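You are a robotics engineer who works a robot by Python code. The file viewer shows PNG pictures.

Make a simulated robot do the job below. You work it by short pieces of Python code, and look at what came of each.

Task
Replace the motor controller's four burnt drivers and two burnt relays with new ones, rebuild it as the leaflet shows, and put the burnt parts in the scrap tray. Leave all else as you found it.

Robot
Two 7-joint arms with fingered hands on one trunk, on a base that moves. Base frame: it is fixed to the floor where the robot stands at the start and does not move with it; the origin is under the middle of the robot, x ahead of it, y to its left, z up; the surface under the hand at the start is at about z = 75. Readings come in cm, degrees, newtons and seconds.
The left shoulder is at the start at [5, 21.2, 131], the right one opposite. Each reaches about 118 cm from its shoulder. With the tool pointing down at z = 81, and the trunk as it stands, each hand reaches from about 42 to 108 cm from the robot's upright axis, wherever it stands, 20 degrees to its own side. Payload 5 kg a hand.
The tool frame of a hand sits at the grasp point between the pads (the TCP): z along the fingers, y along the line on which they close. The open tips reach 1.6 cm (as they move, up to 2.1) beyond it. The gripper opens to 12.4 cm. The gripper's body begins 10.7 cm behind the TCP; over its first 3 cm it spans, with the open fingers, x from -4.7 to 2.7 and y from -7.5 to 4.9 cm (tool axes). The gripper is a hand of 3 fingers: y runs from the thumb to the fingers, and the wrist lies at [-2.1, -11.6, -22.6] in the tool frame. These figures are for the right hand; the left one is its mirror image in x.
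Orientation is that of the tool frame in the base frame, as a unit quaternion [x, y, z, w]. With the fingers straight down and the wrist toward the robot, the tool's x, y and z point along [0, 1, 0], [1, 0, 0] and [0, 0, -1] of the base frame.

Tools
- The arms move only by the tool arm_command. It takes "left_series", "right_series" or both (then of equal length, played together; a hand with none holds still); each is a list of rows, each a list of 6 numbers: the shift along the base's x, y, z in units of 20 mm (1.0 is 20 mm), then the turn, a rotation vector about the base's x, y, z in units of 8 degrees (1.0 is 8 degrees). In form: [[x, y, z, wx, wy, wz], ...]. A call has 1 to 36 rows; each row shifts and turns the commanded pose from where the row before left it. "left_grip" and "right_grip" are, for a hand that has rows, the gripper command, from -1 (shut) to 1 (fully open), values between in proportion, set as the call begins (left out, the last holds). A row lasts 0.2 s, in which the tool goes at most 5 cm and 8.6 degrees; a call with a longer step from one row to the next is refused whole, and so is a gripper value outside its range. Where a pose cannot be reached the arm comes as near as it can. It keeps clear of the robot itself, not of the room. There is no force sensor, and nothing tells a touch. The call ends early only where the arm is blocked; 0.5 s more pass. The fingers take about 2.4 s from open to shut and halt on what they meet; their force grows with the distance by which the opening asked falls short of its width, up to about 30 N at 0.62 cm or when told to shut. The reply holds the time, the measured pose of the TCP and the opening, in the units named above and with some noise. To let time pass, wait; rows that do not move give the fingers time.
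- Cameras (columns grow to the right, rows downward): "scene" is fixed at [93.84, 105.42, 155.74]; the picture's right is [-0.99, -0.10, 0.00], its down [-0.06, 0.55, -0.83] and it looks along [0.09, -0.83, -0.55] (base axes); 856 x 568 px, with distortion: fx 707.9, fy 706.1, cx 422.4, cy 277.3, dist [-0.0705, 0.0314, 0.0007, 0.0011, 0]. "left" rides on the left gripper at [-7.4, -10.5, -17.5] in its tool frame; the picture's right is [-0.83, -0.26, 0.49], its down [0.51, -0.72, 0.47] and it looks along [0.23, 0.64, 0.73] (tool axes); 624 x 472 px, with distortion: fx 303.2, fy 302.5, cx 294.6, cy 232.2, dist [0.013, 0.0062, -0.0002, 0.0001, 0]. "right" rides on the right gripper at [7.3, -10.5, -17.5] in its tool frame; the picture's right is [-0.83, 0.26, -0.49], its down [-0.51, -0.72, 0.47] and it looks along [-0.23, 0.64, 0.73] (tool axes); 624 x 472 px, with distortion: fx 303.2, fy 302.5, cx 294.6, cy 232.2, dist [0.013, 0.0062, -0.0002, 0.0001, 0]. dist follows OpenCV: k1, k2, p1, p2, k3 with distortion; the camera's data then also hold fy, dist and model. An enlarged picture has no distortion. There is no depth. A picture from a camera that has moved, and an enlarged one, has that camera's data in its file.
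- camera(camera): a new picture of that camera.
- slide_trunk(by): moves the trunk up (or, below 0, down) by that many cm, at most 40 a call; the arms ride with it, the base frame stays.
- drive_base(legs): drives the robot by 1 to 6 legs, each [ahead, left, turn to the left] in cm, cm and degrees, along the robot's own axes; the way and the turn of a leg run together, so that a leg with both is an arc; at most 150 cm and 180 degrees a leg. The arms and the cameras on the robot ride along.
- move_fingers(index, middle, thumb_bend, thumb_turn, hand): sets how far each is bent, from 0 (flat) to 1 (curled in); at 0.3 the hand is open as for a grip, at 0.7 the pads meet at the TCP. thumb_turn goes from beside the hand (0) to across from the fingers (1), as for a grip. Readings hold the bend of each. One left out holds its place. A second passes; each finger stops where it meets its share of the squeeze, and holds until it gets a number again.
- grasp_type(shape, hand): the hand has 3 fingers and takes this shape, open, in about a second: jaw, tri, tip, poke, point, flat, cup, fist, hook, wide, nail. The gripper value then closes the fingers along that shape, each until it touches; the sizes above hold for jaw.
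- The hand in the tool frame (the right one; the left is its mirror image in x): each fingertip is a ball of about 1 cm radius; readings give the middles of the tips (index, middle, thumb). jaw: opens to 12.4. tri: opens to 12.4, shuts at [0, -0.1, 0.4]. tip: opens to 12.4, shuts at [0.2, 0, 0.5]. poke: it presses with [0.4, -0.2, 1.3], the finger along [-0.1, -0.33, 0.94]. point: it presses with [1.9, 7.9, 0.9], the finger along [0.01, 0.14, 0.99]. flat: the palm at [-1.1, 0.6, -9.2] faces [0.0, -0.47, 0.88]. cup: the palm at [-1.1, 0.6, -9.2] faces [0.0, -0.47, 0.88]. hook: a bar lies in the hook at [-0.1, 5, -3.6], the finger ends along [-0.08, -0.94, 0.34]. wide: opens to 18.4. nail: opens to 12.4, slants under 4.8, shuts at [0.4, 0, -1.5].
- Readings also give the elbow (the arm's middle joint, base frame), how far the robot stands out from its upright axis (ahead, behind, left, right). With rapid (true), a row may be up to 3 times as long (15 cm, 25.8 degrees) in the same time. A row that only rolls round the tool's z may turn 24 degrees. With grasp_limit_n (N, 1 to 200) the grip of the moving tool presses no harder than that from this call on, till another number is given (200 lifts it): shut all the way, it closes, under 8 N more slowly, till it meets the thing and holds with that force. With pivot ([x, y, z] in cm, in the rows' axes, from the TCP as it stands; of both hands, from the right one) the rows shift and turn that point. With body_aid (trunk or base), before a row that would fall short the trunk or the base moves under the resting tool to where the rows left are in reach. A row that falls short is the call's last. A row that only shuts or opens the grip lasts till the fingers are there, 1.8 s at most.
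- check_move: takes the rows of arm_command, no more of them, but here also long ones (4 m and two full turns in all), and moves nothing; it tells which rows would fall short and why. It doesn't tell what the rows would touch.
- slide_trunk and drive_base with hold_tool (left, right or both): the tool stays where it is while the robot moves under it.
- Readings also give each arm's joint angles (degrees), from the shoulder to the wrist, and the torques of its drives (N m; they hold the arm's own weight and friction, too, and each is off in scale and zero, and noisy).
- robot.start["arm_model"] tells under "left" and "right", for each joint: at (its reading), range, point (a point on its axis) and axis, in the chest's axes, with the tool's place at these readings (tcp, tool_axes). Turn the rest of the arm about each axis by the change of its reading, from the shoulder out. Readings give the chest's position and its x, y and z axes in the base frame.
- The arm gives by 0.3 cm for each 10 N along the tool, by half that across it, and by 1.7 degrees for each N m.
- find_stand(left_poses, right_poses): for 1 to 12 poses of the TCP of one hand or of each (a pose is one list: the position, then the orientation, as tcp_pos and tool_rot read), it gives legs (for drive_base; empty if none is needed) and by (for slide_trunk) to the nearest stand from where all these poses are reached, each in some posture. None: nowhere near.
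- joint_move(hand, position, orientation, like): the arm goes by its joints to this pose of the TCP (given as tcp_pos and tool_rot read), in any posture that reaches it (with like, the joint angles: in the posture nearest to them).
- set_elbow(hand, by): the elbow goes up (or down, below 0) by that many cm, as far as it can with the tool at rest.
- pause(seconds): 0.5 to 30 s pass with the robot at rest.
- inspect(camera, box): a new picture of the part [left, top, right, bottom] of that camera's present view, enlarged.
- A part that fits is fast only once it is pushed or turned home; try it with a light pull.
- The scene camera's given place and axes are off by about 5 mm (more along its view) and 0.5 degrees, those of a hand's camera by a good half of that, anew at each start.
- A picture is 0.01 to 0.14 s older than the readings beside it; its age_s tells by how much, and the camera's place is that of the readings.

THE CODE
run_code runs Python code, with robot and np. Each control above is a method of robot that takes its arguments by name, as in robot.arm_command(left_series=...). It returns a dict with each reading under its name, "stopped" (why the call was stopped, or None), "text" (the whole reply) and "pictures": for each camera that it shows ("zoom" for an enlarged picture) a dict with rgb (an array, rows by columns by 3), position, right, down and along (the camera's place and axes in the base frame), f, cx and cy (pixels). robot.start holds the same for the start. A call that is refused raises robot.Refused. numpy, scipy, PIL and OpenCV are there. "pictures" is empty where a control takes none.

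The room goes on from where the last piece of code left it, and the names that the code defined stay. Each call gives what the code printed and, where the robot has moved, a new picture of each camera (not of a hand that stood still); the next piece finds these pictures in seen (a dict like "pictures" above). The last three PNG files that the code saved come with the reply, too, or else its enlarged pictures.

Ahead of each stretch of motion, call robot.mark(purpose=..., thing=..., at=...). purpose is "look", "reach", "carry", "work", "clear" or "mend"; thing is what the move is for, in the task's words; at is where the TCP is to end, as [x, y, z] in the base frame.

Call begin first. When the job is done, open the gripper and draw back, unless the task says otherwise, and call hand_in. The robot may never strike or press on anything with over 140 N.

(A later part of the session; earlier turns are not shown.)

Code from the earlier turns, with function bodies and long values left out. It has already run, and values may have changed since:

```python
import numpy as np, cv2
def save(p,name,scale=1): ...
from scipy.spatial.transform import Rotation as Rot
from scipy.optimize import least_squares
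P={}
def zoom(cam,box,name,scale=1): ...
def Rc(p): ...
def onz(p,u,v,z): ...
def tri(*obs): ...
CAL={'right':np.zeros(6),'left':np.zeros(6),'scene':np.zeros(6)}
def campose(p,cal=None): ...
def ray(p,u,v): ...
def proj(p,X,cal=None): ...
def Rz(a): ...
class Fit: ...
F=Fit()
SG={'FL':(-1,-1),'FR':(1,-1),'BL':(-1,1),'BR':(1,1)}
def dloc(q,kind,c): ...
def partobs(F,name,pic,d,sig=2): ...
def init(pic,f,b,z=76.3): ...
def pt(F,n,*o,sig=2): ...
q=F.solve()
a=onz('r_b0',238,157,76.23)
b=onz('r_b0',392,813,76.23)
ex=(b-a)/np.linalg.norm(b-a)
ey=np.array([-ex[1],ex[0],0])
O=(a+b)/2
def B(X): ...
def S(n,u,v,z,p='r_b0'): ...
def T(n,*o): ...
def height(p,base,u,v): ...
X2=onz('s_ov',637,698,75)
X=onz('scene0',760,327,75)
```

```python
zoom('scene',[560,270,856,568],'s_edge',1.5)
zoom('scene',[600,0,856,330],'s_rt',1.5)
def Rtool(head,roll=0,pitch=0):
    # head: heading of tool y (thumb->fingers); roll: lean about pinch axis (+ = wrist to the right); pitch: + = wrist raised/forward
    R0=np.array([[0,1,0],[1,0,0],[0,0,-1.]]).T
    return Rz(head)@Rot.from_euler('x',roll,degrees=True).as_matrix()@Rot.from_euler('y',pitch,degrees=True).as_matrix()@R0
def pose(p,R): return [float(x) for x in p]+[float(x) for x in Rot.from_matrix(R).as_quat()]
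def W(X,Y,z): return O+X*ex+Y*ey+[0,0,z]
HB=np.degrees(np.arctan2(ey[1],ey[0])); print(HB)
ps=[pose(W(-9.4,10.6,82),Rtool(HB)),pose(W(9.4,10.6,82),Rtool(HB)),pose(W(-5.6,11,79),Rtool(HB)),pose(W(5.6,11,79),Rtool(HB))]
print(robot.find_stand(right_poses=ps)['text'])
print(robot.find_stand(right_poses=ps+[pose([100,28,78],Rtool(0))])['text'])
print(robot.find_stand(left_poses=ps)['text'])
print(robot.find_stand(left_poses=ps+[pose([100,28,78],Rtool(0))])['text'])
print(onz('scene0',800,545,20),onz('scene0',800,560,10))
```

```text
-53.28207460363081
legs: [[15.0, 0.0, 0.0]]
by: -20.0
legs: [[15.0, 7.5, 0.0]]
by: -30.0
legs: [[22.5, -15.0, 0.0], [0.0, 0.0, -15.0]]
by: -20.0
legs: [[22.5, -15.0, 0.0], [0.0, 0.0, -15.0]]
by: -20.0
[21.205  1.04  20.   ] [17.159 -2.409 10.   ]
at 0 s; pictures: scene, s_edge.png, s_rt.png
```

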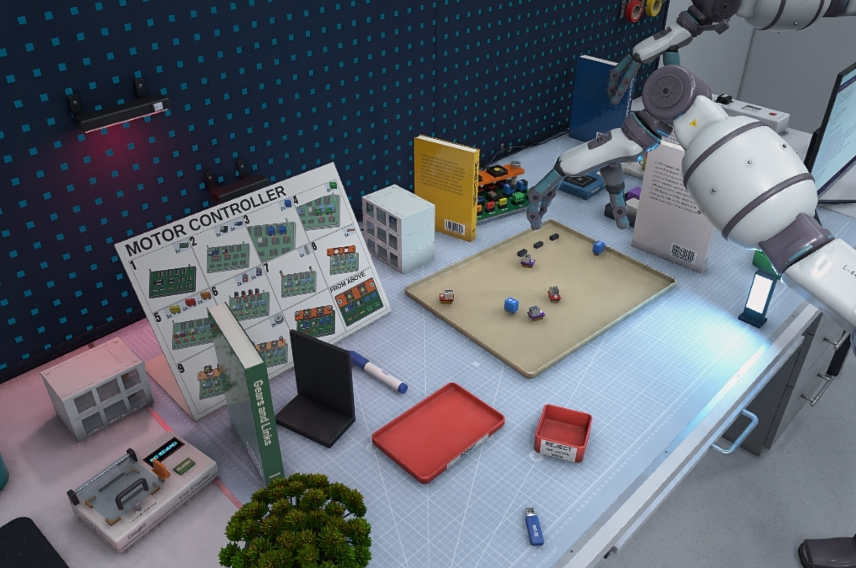

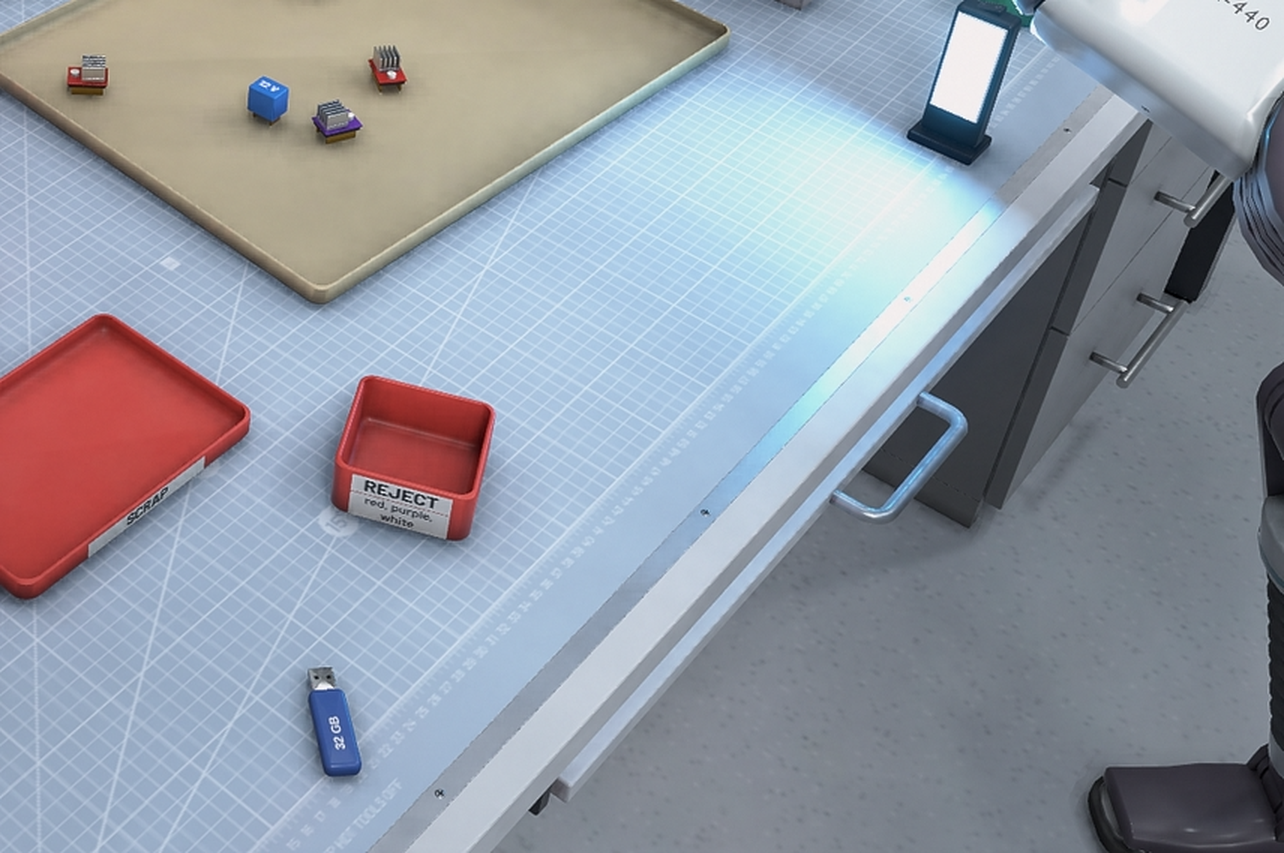

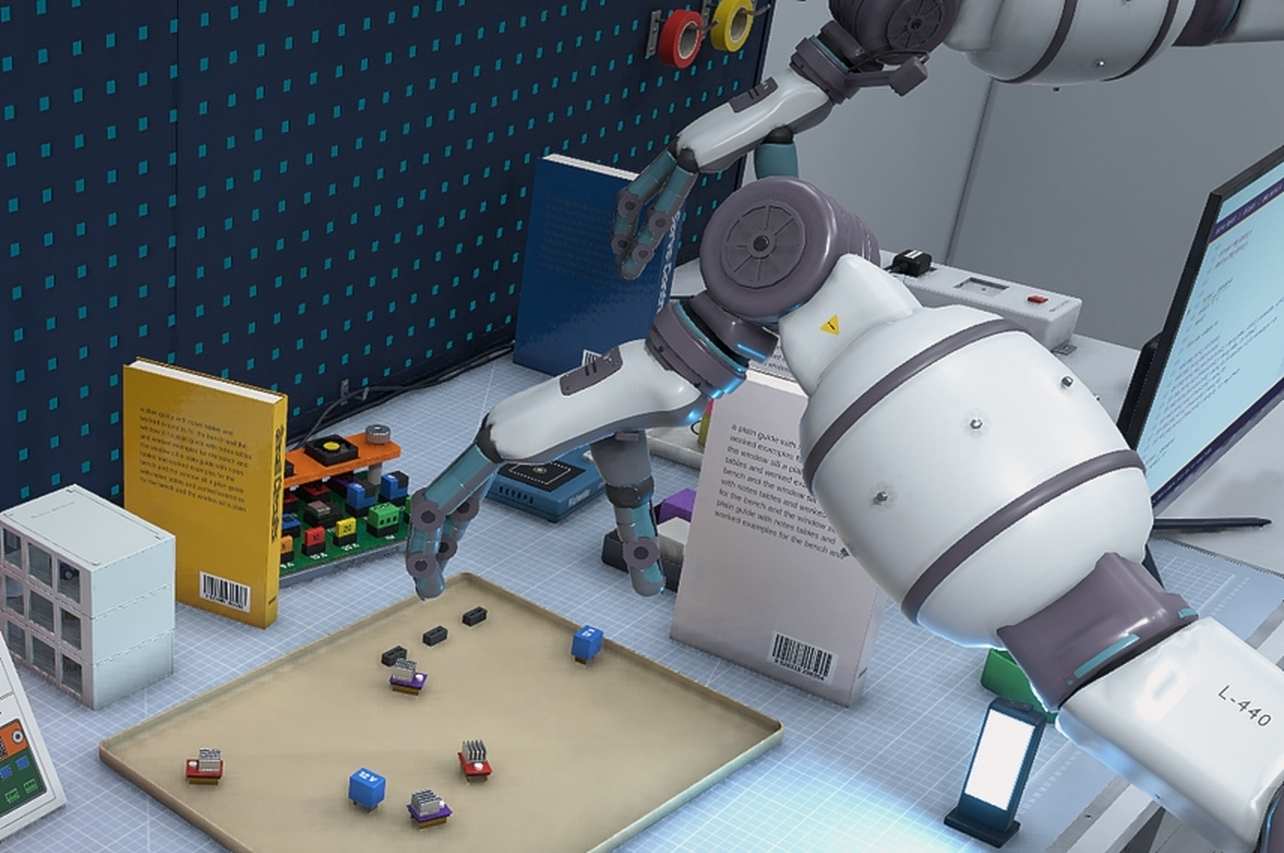

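```python
Nv=np.array([0.764,-0.646,0]);Nv/=np.linalg.norm(Nv);Lv=np.array([-Nv[1],Nv[0],0])
def NL(X): return np.array([X@Nv,X@Lv,X[2]])
def onplane(p,u,v,n,c):
    o,d=ray(p,u,v); return o+d*(c-o@n)/(d@n)
for u,v in [(1149,120),(800,500),(440,853)]: print('edge',NL(onz('s_edge',u,v,75)))
for u,v in [(1097,187),(567,783),(567,800),(922,398),(835,497)]: print('drawer',NL(onplane('s_edge',u,v,Nv,31)))
for z in (66,68,70): print('handle',NL(onz('s_edge',922,398,z)),NL(onz('s_edge',962,425,z)),NL(onz('s_edge',885,517,z)),NL(onz('s_edge',835,497,z)))
print('cab',NL(onz('s_edge',972,527,0)),NL(onz('s_edge',1000,507,5)))
print('toe',onz('s_edge',1088,800,1),onz('s_edge',1105,845,1))
for y in (8,12,16):
  print(y,[onplane('s_edge',u,v,np.array([0,1.,0]),y) for u,v in [(1270,700),(1260,550),(1257,400),(1283,362)]])
for n,X in dict(nutL=W(-9.4,10.6,82),nutR=W(9.4,10.6,82),scrap=np.array([100,28.3,76]),wb1=np.array([63,-32.8,99]),wb2=np.array([49.8,-22.9,99]),yb=np.array([97.6,-32.5,96]),lamp=np.array([42.7,-5,87]),Kb=np.array([71,-27.6,77]),R1=np.array([101.6,-6.6,77])).items(): print(n,NL(X),B(X))
print('monitor',[NL(onz('s_rt',u,v,z)) for u,v,z in [(1120,440,85),(1160,580,75),(1270,520,75)]])
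print('2nd book',NL(onz('s_rt',760,375,97)),NL(onz('r_ov2',670,606,97)))
print('green book',NL(onz('scene0',280,490,75)),height('scene0',onz('scene0',280,490,75),262,362),'bookend',NL(onz('scene0',355,418,75)),height('scene0',onz('scene0',355,418,75),352,352))
AM=robot.start['arm_model']
def fk(hand,qd,chest):
    m=AM[hand]; cp,cR=chest; R=np.eye(3); t=np.zeros(3); pts=[]; axs=[]
    for i in range(7):
        p=np.array(m['point'][i]); a=np.array(m['axis'][i]); a=a/np.linalg.norm(a)
        pts.append(cR@(R@p+t)+cp); axs.append(cR@R@a)
        Ri=Rot.from_rotvec(a*np.radians(qd[i]-m['at'][i])).as_matrix()
        t=R@(p-Ri@p)+t; R=R@Ri
    return cR@(R@np.array(m['tcp'])+t)+cp, cR@R@np.array(m['tool_axes']).T, np.array(pts), np.array(axs)
def chest_of(r): return np.array(r['chest position']),np.array(r['chest axes']).T
ch=chest_of(robot.start)
for h in AM:
    p,R,pts,axs=fk(h,robot.start[h+'_joint angles'],ch); print(h,p,'\n',pts)
    p,R,pts,axs=fk(h,np.zeros(7),(np.zeros(3),np.eye(3))); print(h,p,'\n',pts,'\n',axs,'\n',R)
```

```text
edge [29.591 10.476 75.   ]
edge [28.841 59.603 75.   ]
edge [29.491 90.8   75.   ]
drawer [31.    10.996 68.649]
drawer [31.    75.415 63.551]
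drawer [31.    74.883 61.553]
drawer [31.    35.395 64.677]
drawer [31.    46.414 63.739]
handle [30.602 36.935 66.   ] [27.783 37.408 66.   ] [27.516 48.073 66.   ] [30.327 48.748 66.   ]
handle [30.001 39.264 68.   ] [27.244 39.726 68.   ] [26.984 50.153 68.   ] [29.732 50.812 68.   ]
handle [29.4   41.593 70.   ] [26.706 42.045 70.   ] [26.452 52.232 70.   ] [29.137 52.876 70.   ]
cab [ 38.29  -25.731   0.   ] [ 36.421 -24.967   5.   ]
toe [ 12.054 -11.791   1.   ] [12.084 -7.338  1.   ]
8 [array([17.377,  8.   , 39.803]), array([22.835,  8.   , 54.4  ]), array([27.321,  8.   , 67.512]), array([26.873,  8.   , 70.772])]
12 [array([20.527, 12.   , 44.558]), array([25.76 , 12.   , 58.553]), array([30.06 , 12.   , 71.125]), array([29.631, 12.   , 74.25 ])]
16 [array([23.677, 16.   , 49.313]), array([28.684, 16.   , 62.706]), array([32.8  , 16.   , 74.737]), array([32.389, 16.   , 77.728])]
nutL [110.016  31.01   82.   ] [-9.4 10.6 82. ]
nutR [105.766  12.697  82.   ] [ 9.4 10.6 82. ]
scrap [58.089 86.178 76.   ] [-51.4   -52.454  76.   ]
wb1 [69.286 15.631 99.   ] [ 14.789 -25.599  99.   ]
wb2 [52.814 14.668 99.   ] [ 19.451 -41.426  99.   ]
yb [95.513 38.2   96.   ] [-13.125  -5.153  96.   ]
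lamp [35.835 23.752 87.   ] [ 14.44 -60.02  87.  ]
Kb [72.037 24.767 77.   ] [  5.267 -24.984  77.   ]
R1 [81.845 60.561 77.   ] [-31.817 -23.522  77.   ]
monitor [array([ 51.988, -29.907,  85.   ]), array([ 43.744, -25.769,  75.   ]), array([ 41.122, -45.947,  75.   ])]
2nd book [69.728  7.865 97.   ] [79.367 -7.395 97.   ]
green book [ 65.914 110.12   75.   ] [120.901  41.304  98.652] bookend [69.773 93.318 75.   ] [113.216  26.131  88.479]
left [79.279 -1.322 97.69 ] 
 [[  5.041  12.76  130.979]
 [  5.041  21.14  130.979]
 [ 15.441  25.097 121.913]
 [ 41.866  31.833 102.155]
 [ 52.058  22.375 106.52 ]
 [ 67.735   0.762 120.267]
 [ 71.029   0.774 115.866]]
left [  -2.341   19.026 -116.973] 
 [[  2.     12.79    0.   ]
 [  2.     21.17    0.   ]
 [  2.004  21.171 -14.354]
 [  5.59   21.167 -47.838]
 [  1.999  21.166 -61.962]
 [  1.991  21.173 -91.994]
 [  1.984  21.166 -97.491]] 
 [[ 0. -1.  0.]
 [ 1.  0. -0.]
 [ 0.  0.  1.]
 [ 0. -1. -0.]
 [ 0.  0.  1.]
 [ 0. -1.  0.]
 [ 0.  0.  1.]] 
 [[ 0.     0.799 -0.602]
 [ 1.    -0.    -0.   ]
 [-0.    -0.602 -0.799]]
right [ 59.979 -57.75  100.207] 
 [[  5.041 -12.83  130.979]
 [  5.041 -21.2   130.979]
 [  3.93  -35.309 128.587]
 [  4.927 -68.476 122.819]
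 [ 19.492 -68.033 122.377]
 [ 48.382 -59.866 122.751]
 [ 51.698 -59.866 118.363]]
right [  -2.319  -19.044 -116.978] 
 [[  2.    -12.8     0.   ]
 [  2.    -21.17    0.   ]
 [  1.995 -21.173 -14.353]
 [  5.588 -21.168 -47.841]
 [  1.999 -21.17  -61.971]
 [  1.997 -21.171 -91.996]
 [  2.002 -21.171 -97.497]] 
 [[ 0. -1.  0.]
 [-1.  0.  0.]
 [ 0.  0. -1.]
 [-0. -1.  0.]
 [ 0. -0. -1.]
 [-0. -1.  0.]
 [ 0. -0. -1.]] 
 [[ 0.     0.799 -0.602]
 [ 1.    -0.     0.   ]
 [ 0.    -0.602 -0.799]]
at 0 s; pictures: none, as the robot has not moved
```

```python
for y in (-12,-9):
  print(y,[onplane('s_edge',u,v,np.array([0,1.,0]),y) for u,v in [(1270,700),(1260,550),(1257,400),(1283,362)]])
def ik(hand,p,R,chest,q0,w=0.002,qref=None):
    rg=np.array(AM[hand]['range']); qref=np.array(q0 if qref is None else qref)
    def f(qd):
        pp,RR,_,_=fk(hand,qd,chest)
        return np.concatenate([pp-p,np.degrees(Rot.from_matrix(RR@R.T).as_rotvec())*.3,w*(qd-qref)])
    r=least_squares(f,np.clip(q0,rg[:,0]+2.1,rg[:,1]-2.1),bounds=(rg[:,0]+2,rg[:,1]-2))
    return r.x,np.linalg.norm(r.fun[:6])
# how far does the right arm reach ahead at other trunk heights?
r0=robot.start
for d in (10,14,18,22,26,30,34,38):
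    tgt=np.array([100+d,-21,82.]); dv=(tgt-np.array(r0['right_tcp_pos']))/2
    r=robot.check_move(right_series=[[float(dv[0]),float(dv[1]),float(dv[2]),0,0,0]]); print(tgt,r['text'].replace('\n',' | '))
```

```text
-12 [array([  1.629, -12.   ,  16.029]), array([  8.211, -12.   ,  33.634]), array([ 13.622, -12.   ,  49.448]), array([ 13.081, -12.   ,  53.38 ])]
-9 [array([ 3.991, -9.   , 19.595]), array([10.405, -9.   , 36.748]), array([15.676, -9.   , 52.158]), array([15.15 , -9.   , 55.989])]
[110. -21.  82.] right hand would fall short: row 1 (row 1: the arm is stretched; short by 5.9 cm and 0.0 degrees; the last pose is in reach with the trunk moved by -10.0 cm; with body_aid the robot looks for a place from which the rows are in reach) | right fingertips at the last pose, as now bent (base frame): [[117.0, -20.1, 81.7], [117.1, -22.6, 81.6], [102.7, -21.0, 81.9]]
[114. -21.  82.] right hand would fall short: row 1 (row 1: the arm is stretched; short by 10.5 cm and 0.0 degrees; the last pose is in reach with the trunk moved by -25.0 cm; with body_aid the robot looks for a place from which the rows are in reach) | right fingertips at the last pose, as now bent (base frame): [[121.0, -20.1, 81.7], [121.1, -22.6, 81.6], [106.7, -21.0, 81.9]]
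[118. -21.  82.] right hand would fall short: row 1 (row 1: the arm is stretched; short by 15.0 cm and 0.0 degrees; the last pose is in reach with the trunk moved by -45.0 cm; with body_aid the robot looks for a place from which the rows are in reach) | right fingertips at the last pose, as now bent (base frame): [[125.0, -20.1, 81.7], [125.1, -22.6, 81.6], [110.7, -21.0, 81.9]]
[122. -21.  82.] right hand would fall short: row 1 (row 1: the arm is stretched; short by 19.6 cm and 0.0 degrees; no clear posture reaches the last pose from here; it does with the base 20.0 cm ahead and 0.0 to the left and the trunk moved by -15.0; with body_aid the robot looks for a place from which the rows are in reach) | right fingertips at the last pose, as now bent (base frame): [[129.0, -20.1, 81.7], [129.1, -22.6, 81.6], [114.7, -21.0, 81.9]]
[126. -21.  82.] right hand would fall short: row 1 (row 1: the arm is stretched; short by 23.9 cm and 0.0 degrees; no clear posture reaches the last pose from here; it does with the base 20.0 cm ahead and 0.0 to the left and the trunk moved by -30.0; with body_aid the robot looks for a place from which the rows are in reach) | right fingertips at the last pose, as now bent (base frame): [[133.0, -20.1, 81.7], [133.1, -22.6, 81.6], [118.7, -21.0, 81.9]]
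[130. -21.  82.] right hand would fall short: row 1 (row 1: the arm is stretched; short by 28.2 cm and 0.0 degrees; no clear posture reaches the last pose from here; it does with the base 30.0 cm ahead and 0.0 to the left and the trunk moved by -15.0; with body_aid the robot looks for a place from which the rows are in reach) | right fingertips at the last pose, as now bent (base frame): [[137.0, -20.1, 81.7], [137.1, -22.6, 81.6], [122.7, -21.0, 81.9]]
[134. -21.  82.] right hand would fall short: row 1 (row 1: the arm is stretched; short by 32.6 cm and 0.0 degrees; no clear posture reaches the last pose from here; it does with the base 30.0 cm ahead and 0.0 to the left and the trunk moved by -15.0; with body_aid the robot looks for a place from which the rows are in reach) | right fingertips at the last pose, as now bent (base frame): [[141.0, -20.1, 81.7], [141.1, -22.6, 81.6], [126.7, -21.0, 81.9]]
[138. -21.  82.] right hand would fall short: row 1 (row 1: the arm is stretched; short by 36.9 cm and 0.0 degrees; no clear posture reaches the last pose from here; it does with the base 30.0 cm ahead and 0.0 to the left and the trunk moved by -30.0; with body_aid the robot looks for a place from which the rows are in reach) | right fingertips at the last pose, as now bent (base frame): [[145.0, -20.1, 81.7], [145.1, -22.6, 81.6], [130.7, -21.0, 81.9]]
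at 0 s; pictures: scene
```

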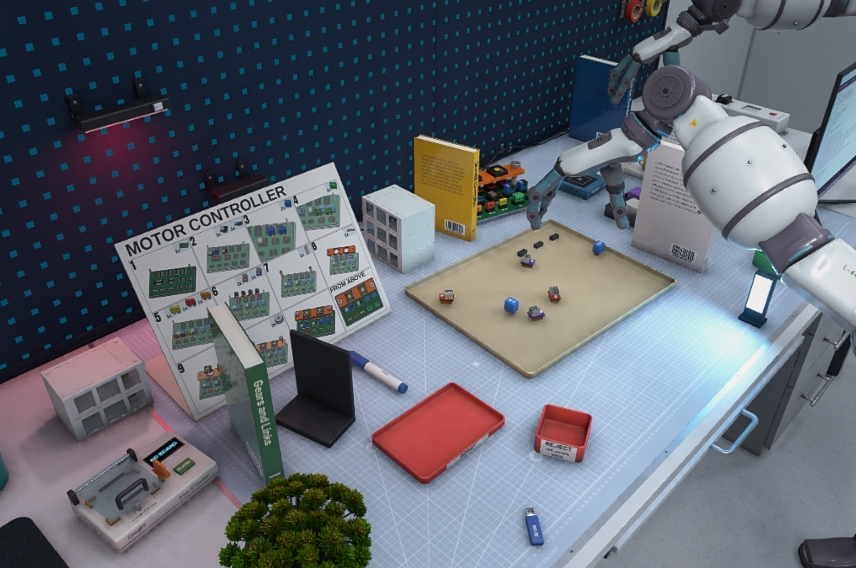

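```python
def FB(N,L,z): return N*Nv+L*Lv+np.array([0,0,z])
HN=np.degrees(np.arctan2(Nv[1],Nv[0]))
def rect(p,c,Ls,zs):
    LL,ZZ=np.meshgrid(Ls,zs); X=c*Nv+LL.reshape(-1,1)*Lv+ZZ.reshape(-1,1)*np.array([0,0,1.])
    uv=proj(p,X).astype(np.float32); im=P[p]['rgb']
    return cv2.remap(im,uv[:,0].reshape(LL.shape),uv[:,1].reshape(LL.shape),cv2.INTER_LINEAR).astype(float)
Ls=np.arange(0,30,.15);zs=np.arange(90,108,.15)
for c in np.arange(116,124,.5):
    a=rect('right0',c,Ls,zs)[...,1];b=rect('scene0',c,Ls,zs)[...,1]
    a=np.clip(a-cv2.GaussianBlur(a,(0,0),10),0,40);b=np.clip(b-cv2.GaussianBlur(b,(0,0),10),0,40)
    print(c,round(np.corrcoef(a.ravel(),b.ravel())[0,1],2),end='; ')
print()
zoom('left',[300,170,404,248],'l_p3',1.5); zoom('scene',[400,250,542,344],'s_p3',1.5); zoom('right',[0,130,104,208],'r_p3',1.5)
def chest_at(N0,L0,h): return FB(N0,L0,0)+Rz(h)@np.array([3.0,0,131.66]), Rz(h)@ch[1]
q0=np.array([60,50,-60,60,0,-50,40.])
for st in [(13,12,HN),(13,10,HN-8),(14,10,HN-8)]:
    c=chest_at(*st); print(st,FB(st[0],st[1],0))
    for n,p,hd in [('nutL',W(-9.4,10.6,82),HN-60),('nutL',W(-9.4,10.6,82),HN+60),('nutR',W(9.4,10.6,82),HN-60),('nutR',W(9.4,10.6,82),HN+60),('J1',W(-5.6,11,79),HB),('J4',W(5.6,11,79),HB),('scrap',np.array([100,28,78]),10),('R1',np.array([101.6,-6.6,78]),185)]:
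        R=Rtool(hd); wr=p+R@np.array([2.1,-11.6,-22.6]); sh=c[0]+c[1]@np.array([2,21.17,0]); print('  ',n,round(hd-HN),round(np.linalg.norm(wr-sh),1),NL(wr))
    R=Rtool(HB); wr=W(0,10.6,80.6)+R@np.array([-2.1,-11.6,-22.6]); sh=c[0]+c[1]@np.array([2,-21.17,0]); print('   plate right',np.linalg.norm(wr-sh))
```

```text
116.0 0.21; 116.5 -0.06; 117.0 -0.07; 117.5 0.03; 118.0 0.45; 118.5 0.09; 119.0 -0.08; 119.5 -0.06; 120.0 0.24; 120.5 0.5; 121.0 0.12; 121.5 -0.06; 122.0 -0.06; 122.5 0.23; 123.0 0.32; 123.5 0.09; 
(13, 12, np.float64(-40.21618137167154)) [17.675  0.77   0.   ]
   nutL -60 92.4 [106.034  42.106 104.6  ]
   nutL 60 89.2 [102.397  22.014 104.6  ]
   nutR -60 88.5 [101.784  23.793 104.6  ]
   nutR 60 89.5 [ 98.147   3.701 104.6  ]
   J1 -13 86.0 [ 98.721  31.886 101.6  ]
   J4 -13 84.5 [ 96.189  20.976 101.6  ]
   scrap 50 62.9 [ 49.246  78.378 100.6  ]
   R1 225 86.7 [ 91.507  67.315 100.6  ]
   plate right 88.83181854660276
(13, 10, np.float64(-48.21618137167154)) [16.384 -0.758  0.   ]
   nutL -60 90.0 [106.034  42.106 104.6  ]
   nutL 60 86.2 [102.397  22.014 104.6  ]
   nutR -60 85.4 [101.784  23.793 104.6  ]
   nutR 60 86.0 [ 98.147   3.701 104.6  ]
   J1 -13 83.3 [ 98.721  31.886 101.6  ]
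   J4 -13 81.5 [ 96.189  20.976 101.6  ]
   scrap 50 63.6 [ 49.246  78.378 100.6  ]
   R1 225 85.4 [ 91.507  67.315 100.6  ]
   plate right 92.36299688775803
(14, 10, np.float64(-48.21618137167154)) [17.147 -1.403  0.   ]
   nutL -60 89.1 [106.034  42.106 104.6  ]
   nutL 60 85.2 [102.397  22.014 104.6  ]
   nutR -60 84.5 [101.784  23.793 104.6  ]
   nutR 60 85.1 [ 98.147   3.701 104.6  ]
   J1 -13 82.4 [ 98.721  31.886 101.6  ]
   J4 -13 80.5 [ 96.189  20.976 101.6  ]
   scrap 50 63.2 [ 49.246  78.378 100.6  ]
   R1 225 84.6 [ 91.507  67.315 100.6  ]
   plate right 91.484775944364
at 0 s; pictures: l_p3.png, s_p3.png, r_p3.png
```

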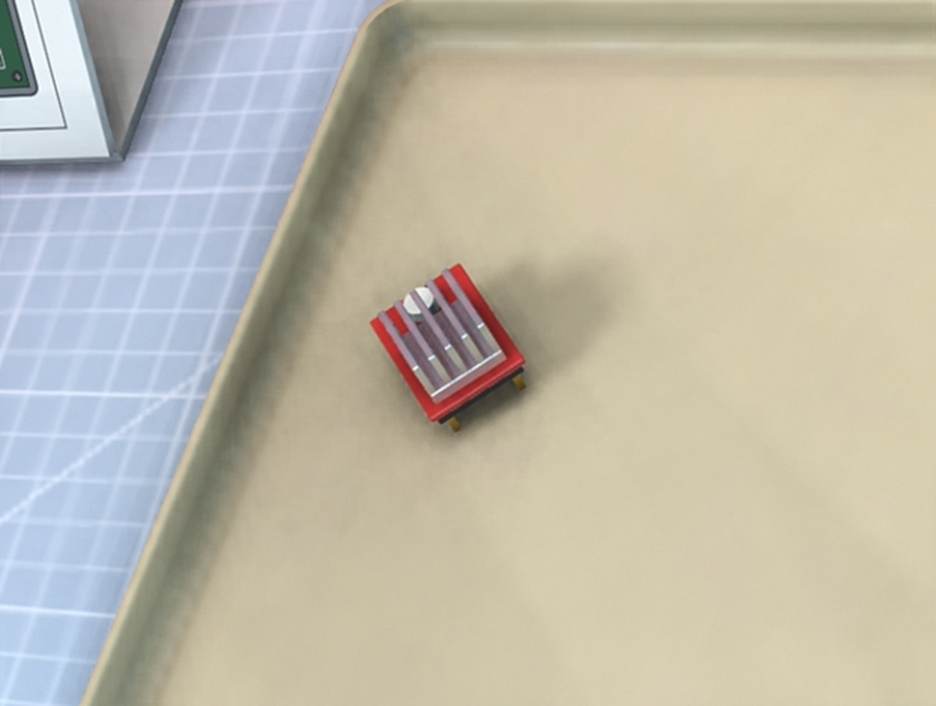

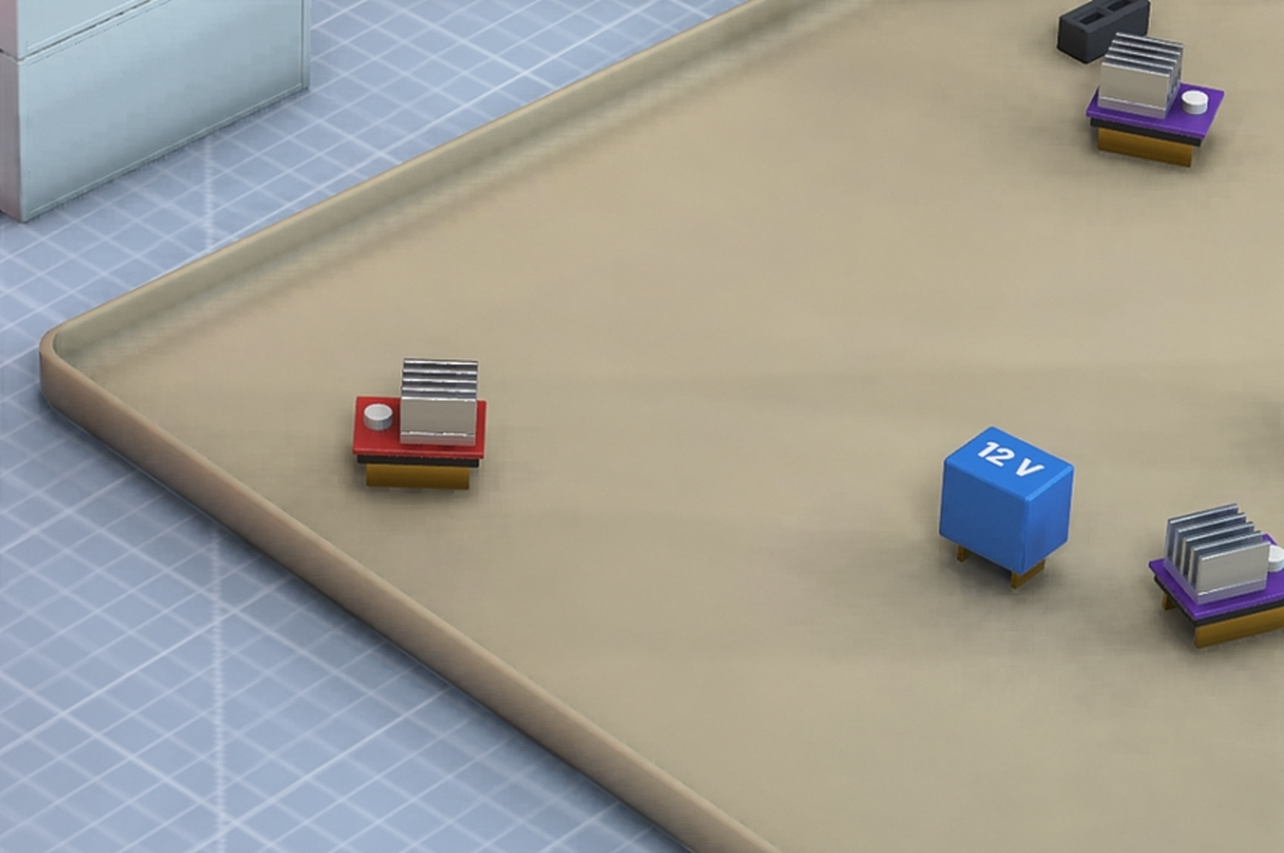

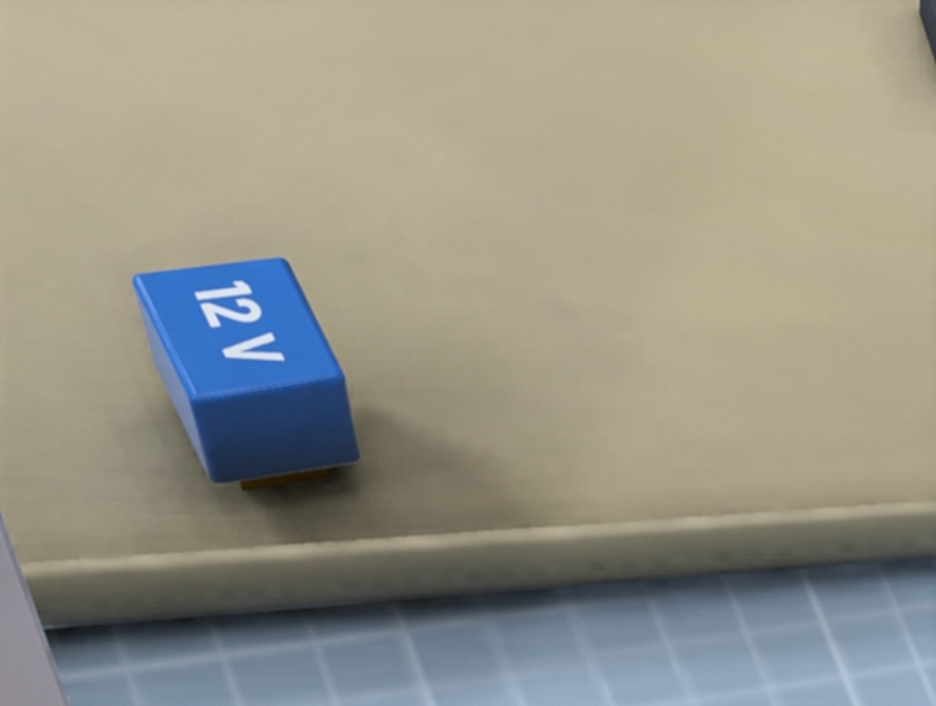

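```python
def swivel(hand,pts):
    s,e,w=pts[1],pts[3],pts[5]; a=(w-s)/np.linalg.norm(w-s); d=np.array([0,0,-1.]); d=d-a*(a@d); d/=np.linalg.norm(d)
    o=np.cross(d,a)*(-1 if hand=='left' else 1); v=e-s
    return np.degrees(np.arctan2(v@o,v@d))
def iks(hand,p,R,chest,q0,sw=None):
    rg=np.array(AM[hand]['range'])
    def f(qd):
        pp,RR,pts,_=fk(hand,qd,chest)
        ex_=0.002*(qd-q0) if sw is None else [0.02*(swivel(hand,pts)-sw)]
        return np.concatenate([pp-p,np.degrees(Rot.from_matrix(RR@R.T).as_rotvec())*.3,ex_])
    r=least_squares(f,np.clip(q0,rg[:,0]+2.1,rg[:,1]-2.1),bounds=(rg[:,0]+2,rg[:,1]-2))
    return r.x,np.linalg.norm(r.fun[:6]),fk(hand,r.x,chest)[2]
qL=np.array(r0['left_joint angles']); qR=np.array(r0['right_joint angles'])
print(swivel('left',fk('left',qL,ch)[2]),swivel('right',fk('right',qR,ch)[2]))
ST=(14.5,12,-42.); c1=chest_at(*ST)
for sw in (45,70):
  print('swivel',sw); qq=qL
  for n,p,hd in [('hover',W(6,4,103),HN-30),('nutR',W(9.4,10.6,82),HN-60),('nutR',W(9.4,10.6,82),HN+60),('nutL',W(-9.4,10.6,82),HN+70),('nutL',W(-9.4,10.6,82),HN-30),('J1',W(-5.6,11,79),HB),('K2',W(8.1,6,79),HB),('Kb',np.array([71,-27.6,78]),HN),('scrap',np.array([100,28,78]),10),('P1',np.array([84.7,-3.2,78]),27),('Ka',np.array([89,-4.5,78]),-126),('R1',np.array([101.6,-6.6,78]),185)]:
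    qq,e,pts=iks('left',p,Rtool(hd),c1,qq,sw); print('  ',n,round(hd-HN),np.round(qq),round(e,2),'elbow',np.round(NL(pts[3])))
qq,e,pts=iks('right',np.array(r0['right_tcp_pos']),Rtool(0),c1,qR); print('right held',np.round(qq),e,NL(pts[3]))
qq,e,pts=iks('right',W(0,10.6,80.6),Rtool(HB),c1,qq); print('right plate',np.round(qq),e,NL(pts[3]))
```

```text
42.69097081268286 84.06124229248884
swivel 45
   hover -30 [ 75.  24. -40.  87.  46. -80.  10.] 0.0 elbow [ 59.  49. 108.]
   nutR -60 [ 75.  13. -45.  50.  66. -62. -41.] 0.0 elbow [ 61.  40. 106.]
   nutR 60 [ 78.  -0. -53.  46.   6. -94.  96.] 0.0 elbow [ 62.  29. 107.]
   nutL 70 [ 79.   8. -47.  40.   6. -90.  94.] 0.0 elbow [ 63.  36. 109.]
   nutL -30 [ 72.  22. -38.  53.  53. -57. -18.] 0.0 elbow [ 58.  48. 105.]
   J1 -13 [ 69.  20. -41.  58.  35. -55.  10.] 0.0 elbow [ 57.  46. 103.]
   K2 -13 [ 64.  18. -46.  74.  25. -63.  27.] 0.0 elbow [54. 44. 99.]
   Kb 0 [ 30.  36. -37. 122.   8. -80.  49.] 0.0 elbow [31. 59. 92.]
   scrap 50 [ -1.  32.  39. 105.  21. -71.  31.] 0.0 elbow [ 9. 61. 93.]
   P1 67 [  15.   37.  -10.  121.   -2. -105.   85.] 0.0 elbow [21. 61. 92.]
   Ka -86 [ 26.  40.   4.  93.  77. -96. -80.] 0.0 elbow [28. 64. 95.]
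   R1 225 [  61.   42.  -31.   55.   77. -113. -132.] 0.02 elbow [ 48.  63. 105.]
swivel 70
   hover -30 [ 90.  34. -66.  87.  60. -66.  21.] 0.0 elbow [ 60.  56. 118.]
   nutR -60 [ 84.  18. -70.  50.  87. -51. -38.] 0.0 elbow [ 63.  43. 112.]
   nutR 60 [ 86.   4. -77.  46.  29. -91. 106.] 0.0 elbow [ 64.  31. 112.]
   nutL 70 [ 87.  12. -72.  40.  29. -87. 102.] 0.0 elbow [ 64.  38. 113.]
   nutL -30 [ 81.  29. -65.  53.  71. -46. -11.] 0.0 elbow [ 59.  52. 111.]
   J1 -13 [ 79.  27. -67.  58.  49. -47.  22.] 0.0 elbow [ 59.  50. 109.]
   K2 -13 [ 77.  26. -72.  74.  37. -55.  43.] 0.0 elbow [ 59.  49. 108.]
   Kb 0 [ 52.  49. -65. 122.  14. -76.  71.] 0.0 elbow [ 41.  66. 103.]
   scrap 50 [ 132.  107. -145.  105.   30.  -47.   84.] 0.08 elbow [ 11.  80. 124.]
   P1 67 [  26.   56.  -31.  121.   14. -103.  108.] 0.0 elbow [ 27.  72. 103.]
   Ka -86 [ 28.  57. -16.  93.  94. -77. -78.] 0.0 elbow [ 29.  73. 105.]
   R1 225 [  67.   47.  -48.   55.   90. -106. -132.] 0.0 elbow [ 48.  65. 109.]
right held [ 56.  35. -27. 112.  55. -86.  -1.] 0.0014456827587562802 [ 44.158 -36.458 100.689]
right plate [ 75.  -8. -48.  43.   5. -67.  55.] 0.0025039093802967445 [ 58.953  -1.535 106.032]
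at 0 s; pictures: none, as the robot has not moved
```

```python
zoom('scene',[700,50,856,280],'s_mon',2)
zoom('left',[0,330,200,472],'l_edge',1.5)
```

```text
at 0 s; pictures: s_mon.png, l_edge.png
```

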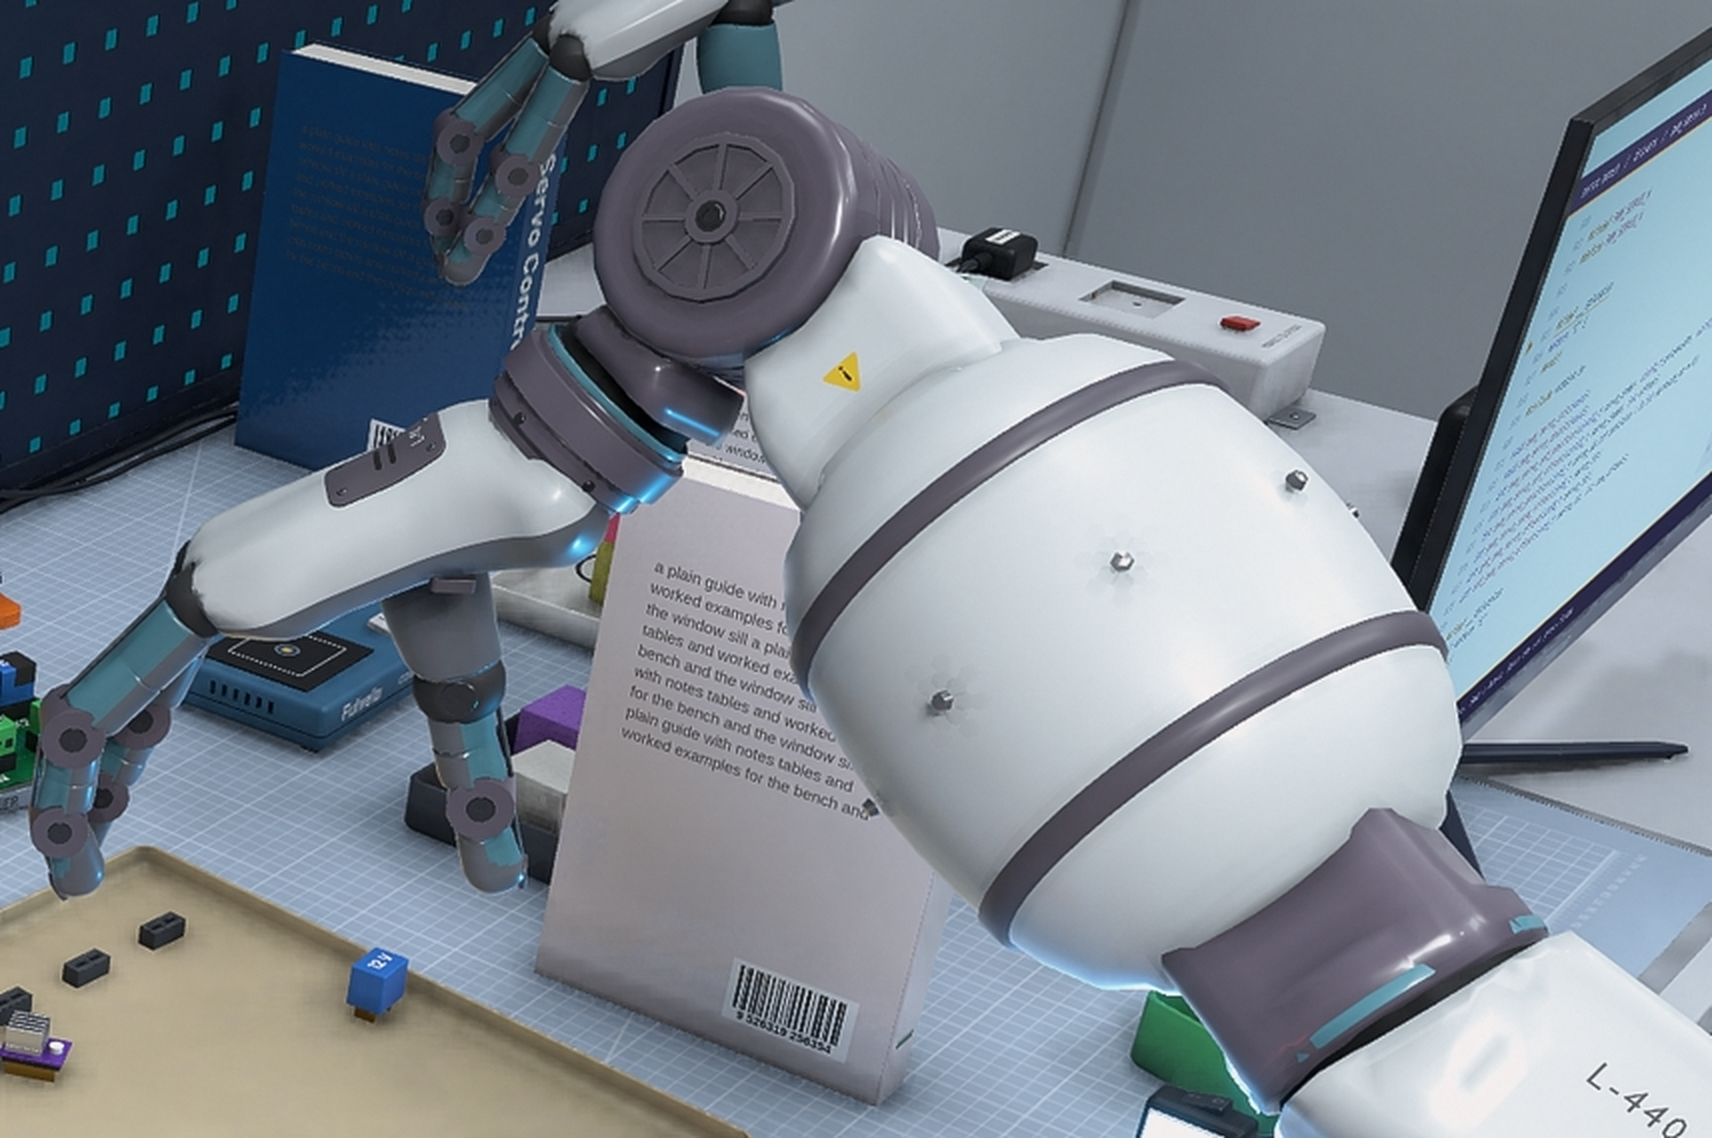

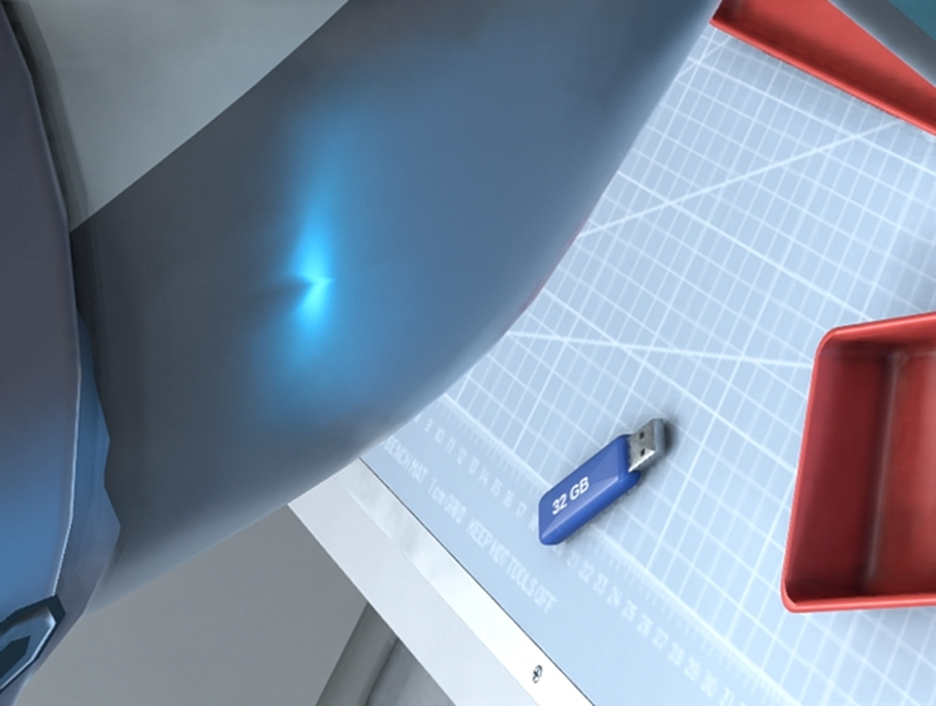

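```python
print('foot',[NL(onz('s_mon',u,v,z)) for u,v,z in [(1688,752,75.3),(1462,757,75.8),(1450,790,75.8),(1495,870,75.5)]])
for c in (42,45,48,51):
    print(c,[NL(onplane('s_mon',u,v,Nv,c)) for u,v in [(1590,122),(1712,35),(1428,610),(1460,735),(1712,510)]])
for z in (90,94,97,100): print(z,[NL(onz('r_ov2',u,v,z)) for u,v in [(670,606),(100,910),(640,778),(430,936)]])
print('black tray',[NL(onz('r_ov2',u,v,77)) for u,v in [(412,350),(515,590),(0,870)]],'meter',[NL(onz('r_ov2',u,v,77.5)) for u,v in [(570,365),(716,308)]])
print('wbook base',NL(onz('r_ov2',70,352,75)),NL(onz('s_mon',878,1105,75)),NL(onz('s_mon',905,1080,75)),NL(onz('s_mon',536,972,75)))
r=robot.camera(camera='right'); 
for z in (90,94,97): print(z,[NL(onz('right0',u,v,z)) for u,v in [(250,356),(30,470),(250,440)]])
```

```text
foot [array([ 40.619, -44.597,  75.3  ]), array([ 48.02 , -34.657,  75.8  ]), array([ 47.018, -30.6  ,  75.8  ]), array([ 42.447, -24.477,  75.5  ])]
42 [array([ 42.   ,   1.074, 116.841]), array([ 42.   , -10.473, 117.724]), array([42.  ,  0.94, 97.34]), array([42.   , -9.339, 88.176]), array([ 42.   , -37.568,  90.128])]
45 [array([ 45.   ,  -9.895, 113.832]), array([ 45.   , -22.349, 114.786]), array([ 45.   , -10.04 ,  92.801]), array([ 45.   , -21.126,  82.916]), array([ 45.   , -51.572,  85.021])]
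48 [array([ 48.   , -20.865, 110.824]), array([ 48.   , -34.225, 111.847]), array([ 48.   , -21.02 ,  88.261]), array([ 48.   , -32.913,  77.657]), array([ 48.   , -65.575,  79.915])]
51 [array([ 51.   , -31.834, 107.816]), array([ 51.   , -46.101, 108.908]), array([ 51.   , -31.999,  83.721]), array([ 51.   , -44.7  ,  72.398]), array([ 51.   , -79.579,  74.809])]
90 [array([82.449, -7.673, 90.   ]), array([67.581, -7.176, 90.   ]), array([ 79.379, -11.532,  90.   ]), array([ 73.152, -11.664,  90.   ])]
94 [array([80.688, -7.514, 94.   ]), array([67.968, -7.089, 94.   ]), array([ 78.061, -10.815,  94.   ]), array([ 72.734, -10.928,  94.   ])]
97 [array([79.367, -7.395, 97.   ]), array([68.257, -7.024, 97.   ]), array([ 77.073, -10.278,  97.   ]), array([ 72.42 , -10.377,  97.   ])]
100 [array([ 78.045,  -7.276, 100.   ]), array([ 68.547,  -6.958, 100.   ]), array([ 76.084,  -9.741, 100.   ]), array([ 72.106,  -9.825, 100.   ])]
black tray [array([81.587,  8.282, 77.   ]), array([81.804, -4.185, 77.   ]), array([64.375, -4.886, 77.   ])] meter [array([88.403,  4.932, 77.5  ]), array([98.332,  5.48 , 77.5  ])]
wbook base [69.46  13.054 75.   ] [52.816 14.92  75.   ] [52.996 12.236 75.   ] [69.115 15.942 75.   ]
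90 [array([82.542, -7.799, 90.   ]), array([67.425, -6.978, 90.   ]), array([ 79.645, -13.417,  90.   ])]
94 [array([80.767, -7.621, 94.   ]), array([67.834, -6.919, 94.   ]), array([ 78.289, -12.429,  94.   ])]
97 [array([79.436, -7.489, 97.   ]), array([68.141, -6.876, 97.   ]), array([ 77.271, -11.687,  97.   ])]
at 0 s; pictures: none, as the robot has not moved
```

```python
OBS={'monitor':((42.5,49),(-58,-5),115.5),'ybook':((95,111),(37.8,44),96.8),'wbook':((52.5,69.7),(12,16),99.7),'wbook2':((61,81),(-13,-6.5),99),'blue':((99,117),(-30,-24),99),'wall':((118.5,130),(-100,200),200),
     'lamp':((33,39),(22,27),87),'drawers':((95,108),(49.5,60.5),87.5),'leaflet':((88,104),(69,113),102),'gbook':((65,84),(108,114),99),'bookend':((69,82),(92,95),89),'bench':((29,120),(-100,200),75)}
def boxd(X,b):
    n=NL(X); lo=np.array([b[0][0],b[1][0],60]); hi=np.array([b[0][1],b[1][1],b[2]]); return np.linalg.norm(np.maximum(0,np.maximum(lo-n,n-hi)))
def handballs(hand,p,R,op=3.):
    m=1 if hand=='right' else -1
    L=[((7.3,-10.5,-17.5),2.4),((7.3,-11.5,-19),2.4),((-2.1,-11.6,-22.6),5.5),((-2.1,-8.3,-18.2),4.),((-1,-5,-14),3.3),((-.5,-1,-11.5),3),((-.5,2.5,-9),2.6),((0,-5,-9),2.4),((0,-3-op/3,-5.5),1.7),((0,2.5+op/3,-4),2.4),((0,-1-op/2,.3),1.2),((0,1+op/2,.3),1.2)]
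    return [(p+R@(np.array(c)*[m,1,1]),r) for c,r in L]
def armballs(hand,qd,chest,op=3.):
    p,R,pts,_=fk(hand,qd,chest); s,e,w=pts[1],pts[3],pts[5]
    L=[(s+(e-s)*t,7) for t in np.linspace(0.2,1,8)]+[(e+(w-e)*t,r) for t,r in [(.1,6.5),(.2,6),(.3,6.5),(.4,7.5),(.5,8),(.6,8),(.7,7.5),(.8,6),(.9,5)]]
    return L+handballs(hand,p,R,op)
def clear(balls,skip=('bench',)):
    return sorted([(round(min(boxd(c,b)-r for c,r in balls),1),n) for n,b in OBS.items() if n not in skip])[:2]
ST=(14.5,14,-42.); c1=chest_at(*ST); S1=FB(ST[0],ST[1],0)
def back(p,hd): return Rz(-ST[2]-0.2)@(p-S1)+[0.17,0.23,0], hd-ST[2]-0.2
pR,hR=back(FB(86,-12,107),HN+38); pL,hL=back(W(6,4,103),HN-30); print(pR,hR,pL,hL)
qR1,e,pts=iks('right',pR,Rtool(hR),ch,qR,100); print(qR1,e,pts[3])
qL1,e,pts=iks('left',pL,Rtool(hL),ch,qL,65); print(qL1,e,pts[3])
for t in np.linspace(0,1,6):
    a=qR+(qR1-qR)*t; b=qL+(qL1-qL)*t
    br=armballs('right',a,ch,12); bl=armballs('left',b,ch,12)
    print(round(t,1),fk('right',a,ch)[2][3],clear(br),fk('left',b,ch)[0],clear(bl))
bl=armballs('left',qL1,ch,12); br=armballs('right',qR1,ch,12); print('hand-hand',min(np.linalg.norm(c-d)-r-s for c,r in bl for d,s in br))
th=np.radians(ST[2]+0.2); D=Rz(0.2)[:2,:2]@(S1[:2]-[0.17,0.23])
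V=lambda th: np.array([[np.sin(th),-(1-np.cos(th))],[1-np.cos(th),np.sin(th)]])/th
leg=np.linalg.solve(V(th),D); print('leg',leg,np.degrees(th))
for t in np.linspace(0.01,1,6):
    d=V(th*t)@leg*t; n=NL(np.array([d[0],d[1],0])); c=chest_at(n[0],n[1],np.degrees(th*t))
    print(n[:2],clear(armballs('right',qR1,c,12)),clear(armballs('left',qL1,c,12)))
```

```text
[ 72.361 -23.784 107.   ] 39.58381862832846 [ 85.646   6.096 103.   ] -28.416181371671538
[ 123.743   60.166 -109.509  106.476   90.021  -44.168    7.383] 1.518522174367685e-11 [ 31.287 -61.018 136.207]
[ 86.957  31.024 -61.189  86.336  56.559 -69.238  19.972] 1.8601471790892864e-14 [ 44.96   43.099 115.962]
0.0 [  4.927 -68.476 122.819] [(np.float64(-0.3), 'wbook2'), (np.float64(0.3), 'monitor')] [79.279 -1.322 97.69 ] [(np.float64(23.7), 'leaflet'), (np.float64(24.0), 'lamp')]
0.2 [  8.818 -67.466 118.861] [(np.float64(-3.4), 'monitor'), (np.float64(3.3), 'wbook2')] [80.545 -0.598 98.24 ] [(np.float64(22.5), 'leaflet'), (np.float64(26.1), 'wbook')]
0.4 [ 15.318 -66.053 117.407] [(np.float64(-3.4), 'monitor'), (np.float64(3.6), 'wbook')] [81.782  0.543 98.981] [(np.float64(21.4), 'leaflet'), (np.float64(27.6), 'drawers')]
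0.6 [ 22.726 -64.381 119.834] [(np.float64(-0.9), 'wbook'), (np.float64(-0.1), 'monitor')] [83.026  2.062 99.984] [(np.float64(20.6), 'leaflet'), (np.float64(27.8), 'drawers')]
0.8 [ 28.777 -62.642 126.418] [(np.float64(4.8), 'wbook'), (np.float64(5.4), 'monitor')] [ 84.307   3.922 101.308] [(np.float64(20.0), 'leaflet'), (np.float64(28.4), 'drawers')]
1.0 [ 31.287 -61.018 136.207] [(np.float64(7.8), 'wbook'), (np.float64(11.3), 'monitor')] [ 85.646   6.096 103.   ] [(np.float64(19.8), 'leaflet'), (np.float64(29.5), 'drawers')]
hand-hand 21.677874970700323
leg [18.62   8.388] -41.8
[0.089 0.184] [(np.float64(7.6), 'wbook'), (np.float64(11.3), 'monitor')] [(np.float64(19.6), 'leaflet'), (np.float64(29.2), 'drawers')]
[2.114 3.68 ] [(np.float64(6.9), 'wbook'), (np.float64(11.4), 'monitor')] [(np.float64(16.2), 'leaflet'), (np.float64(18.7), 'ybook')]
[4.622 6.847] [(np.float64(10.0), 'wbook'), (np.float64(11.6), 'monitor')] [(np.float64(8.3), 'ybook'), (np.float64(16.1), 'drawers')]
[7.559 9.621] [(np.float64(8.6), 'wbook2'), (np.float64(12.0), 'monitor')] [(np.float64(5.0), 'ybook'), (np.float64(19.1), 'drawers')]
[10.865 11.943] [(np.float64(6.5), 'wbook2'), (np.float64(12.4), 'monitor')] [(np.float64(10.1), 'ybook'), (np.float64(15.0), 'wall')]
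[14.471 13.765] [(np.float64(7.2), 'wbook2'), (np.float64(12.5), 'monitor')] [(np.float64(10.4), 'wall'), (np.float64(16.6), 'ybook')]
at 0 s; pictures: none, as the robot has not moved
```

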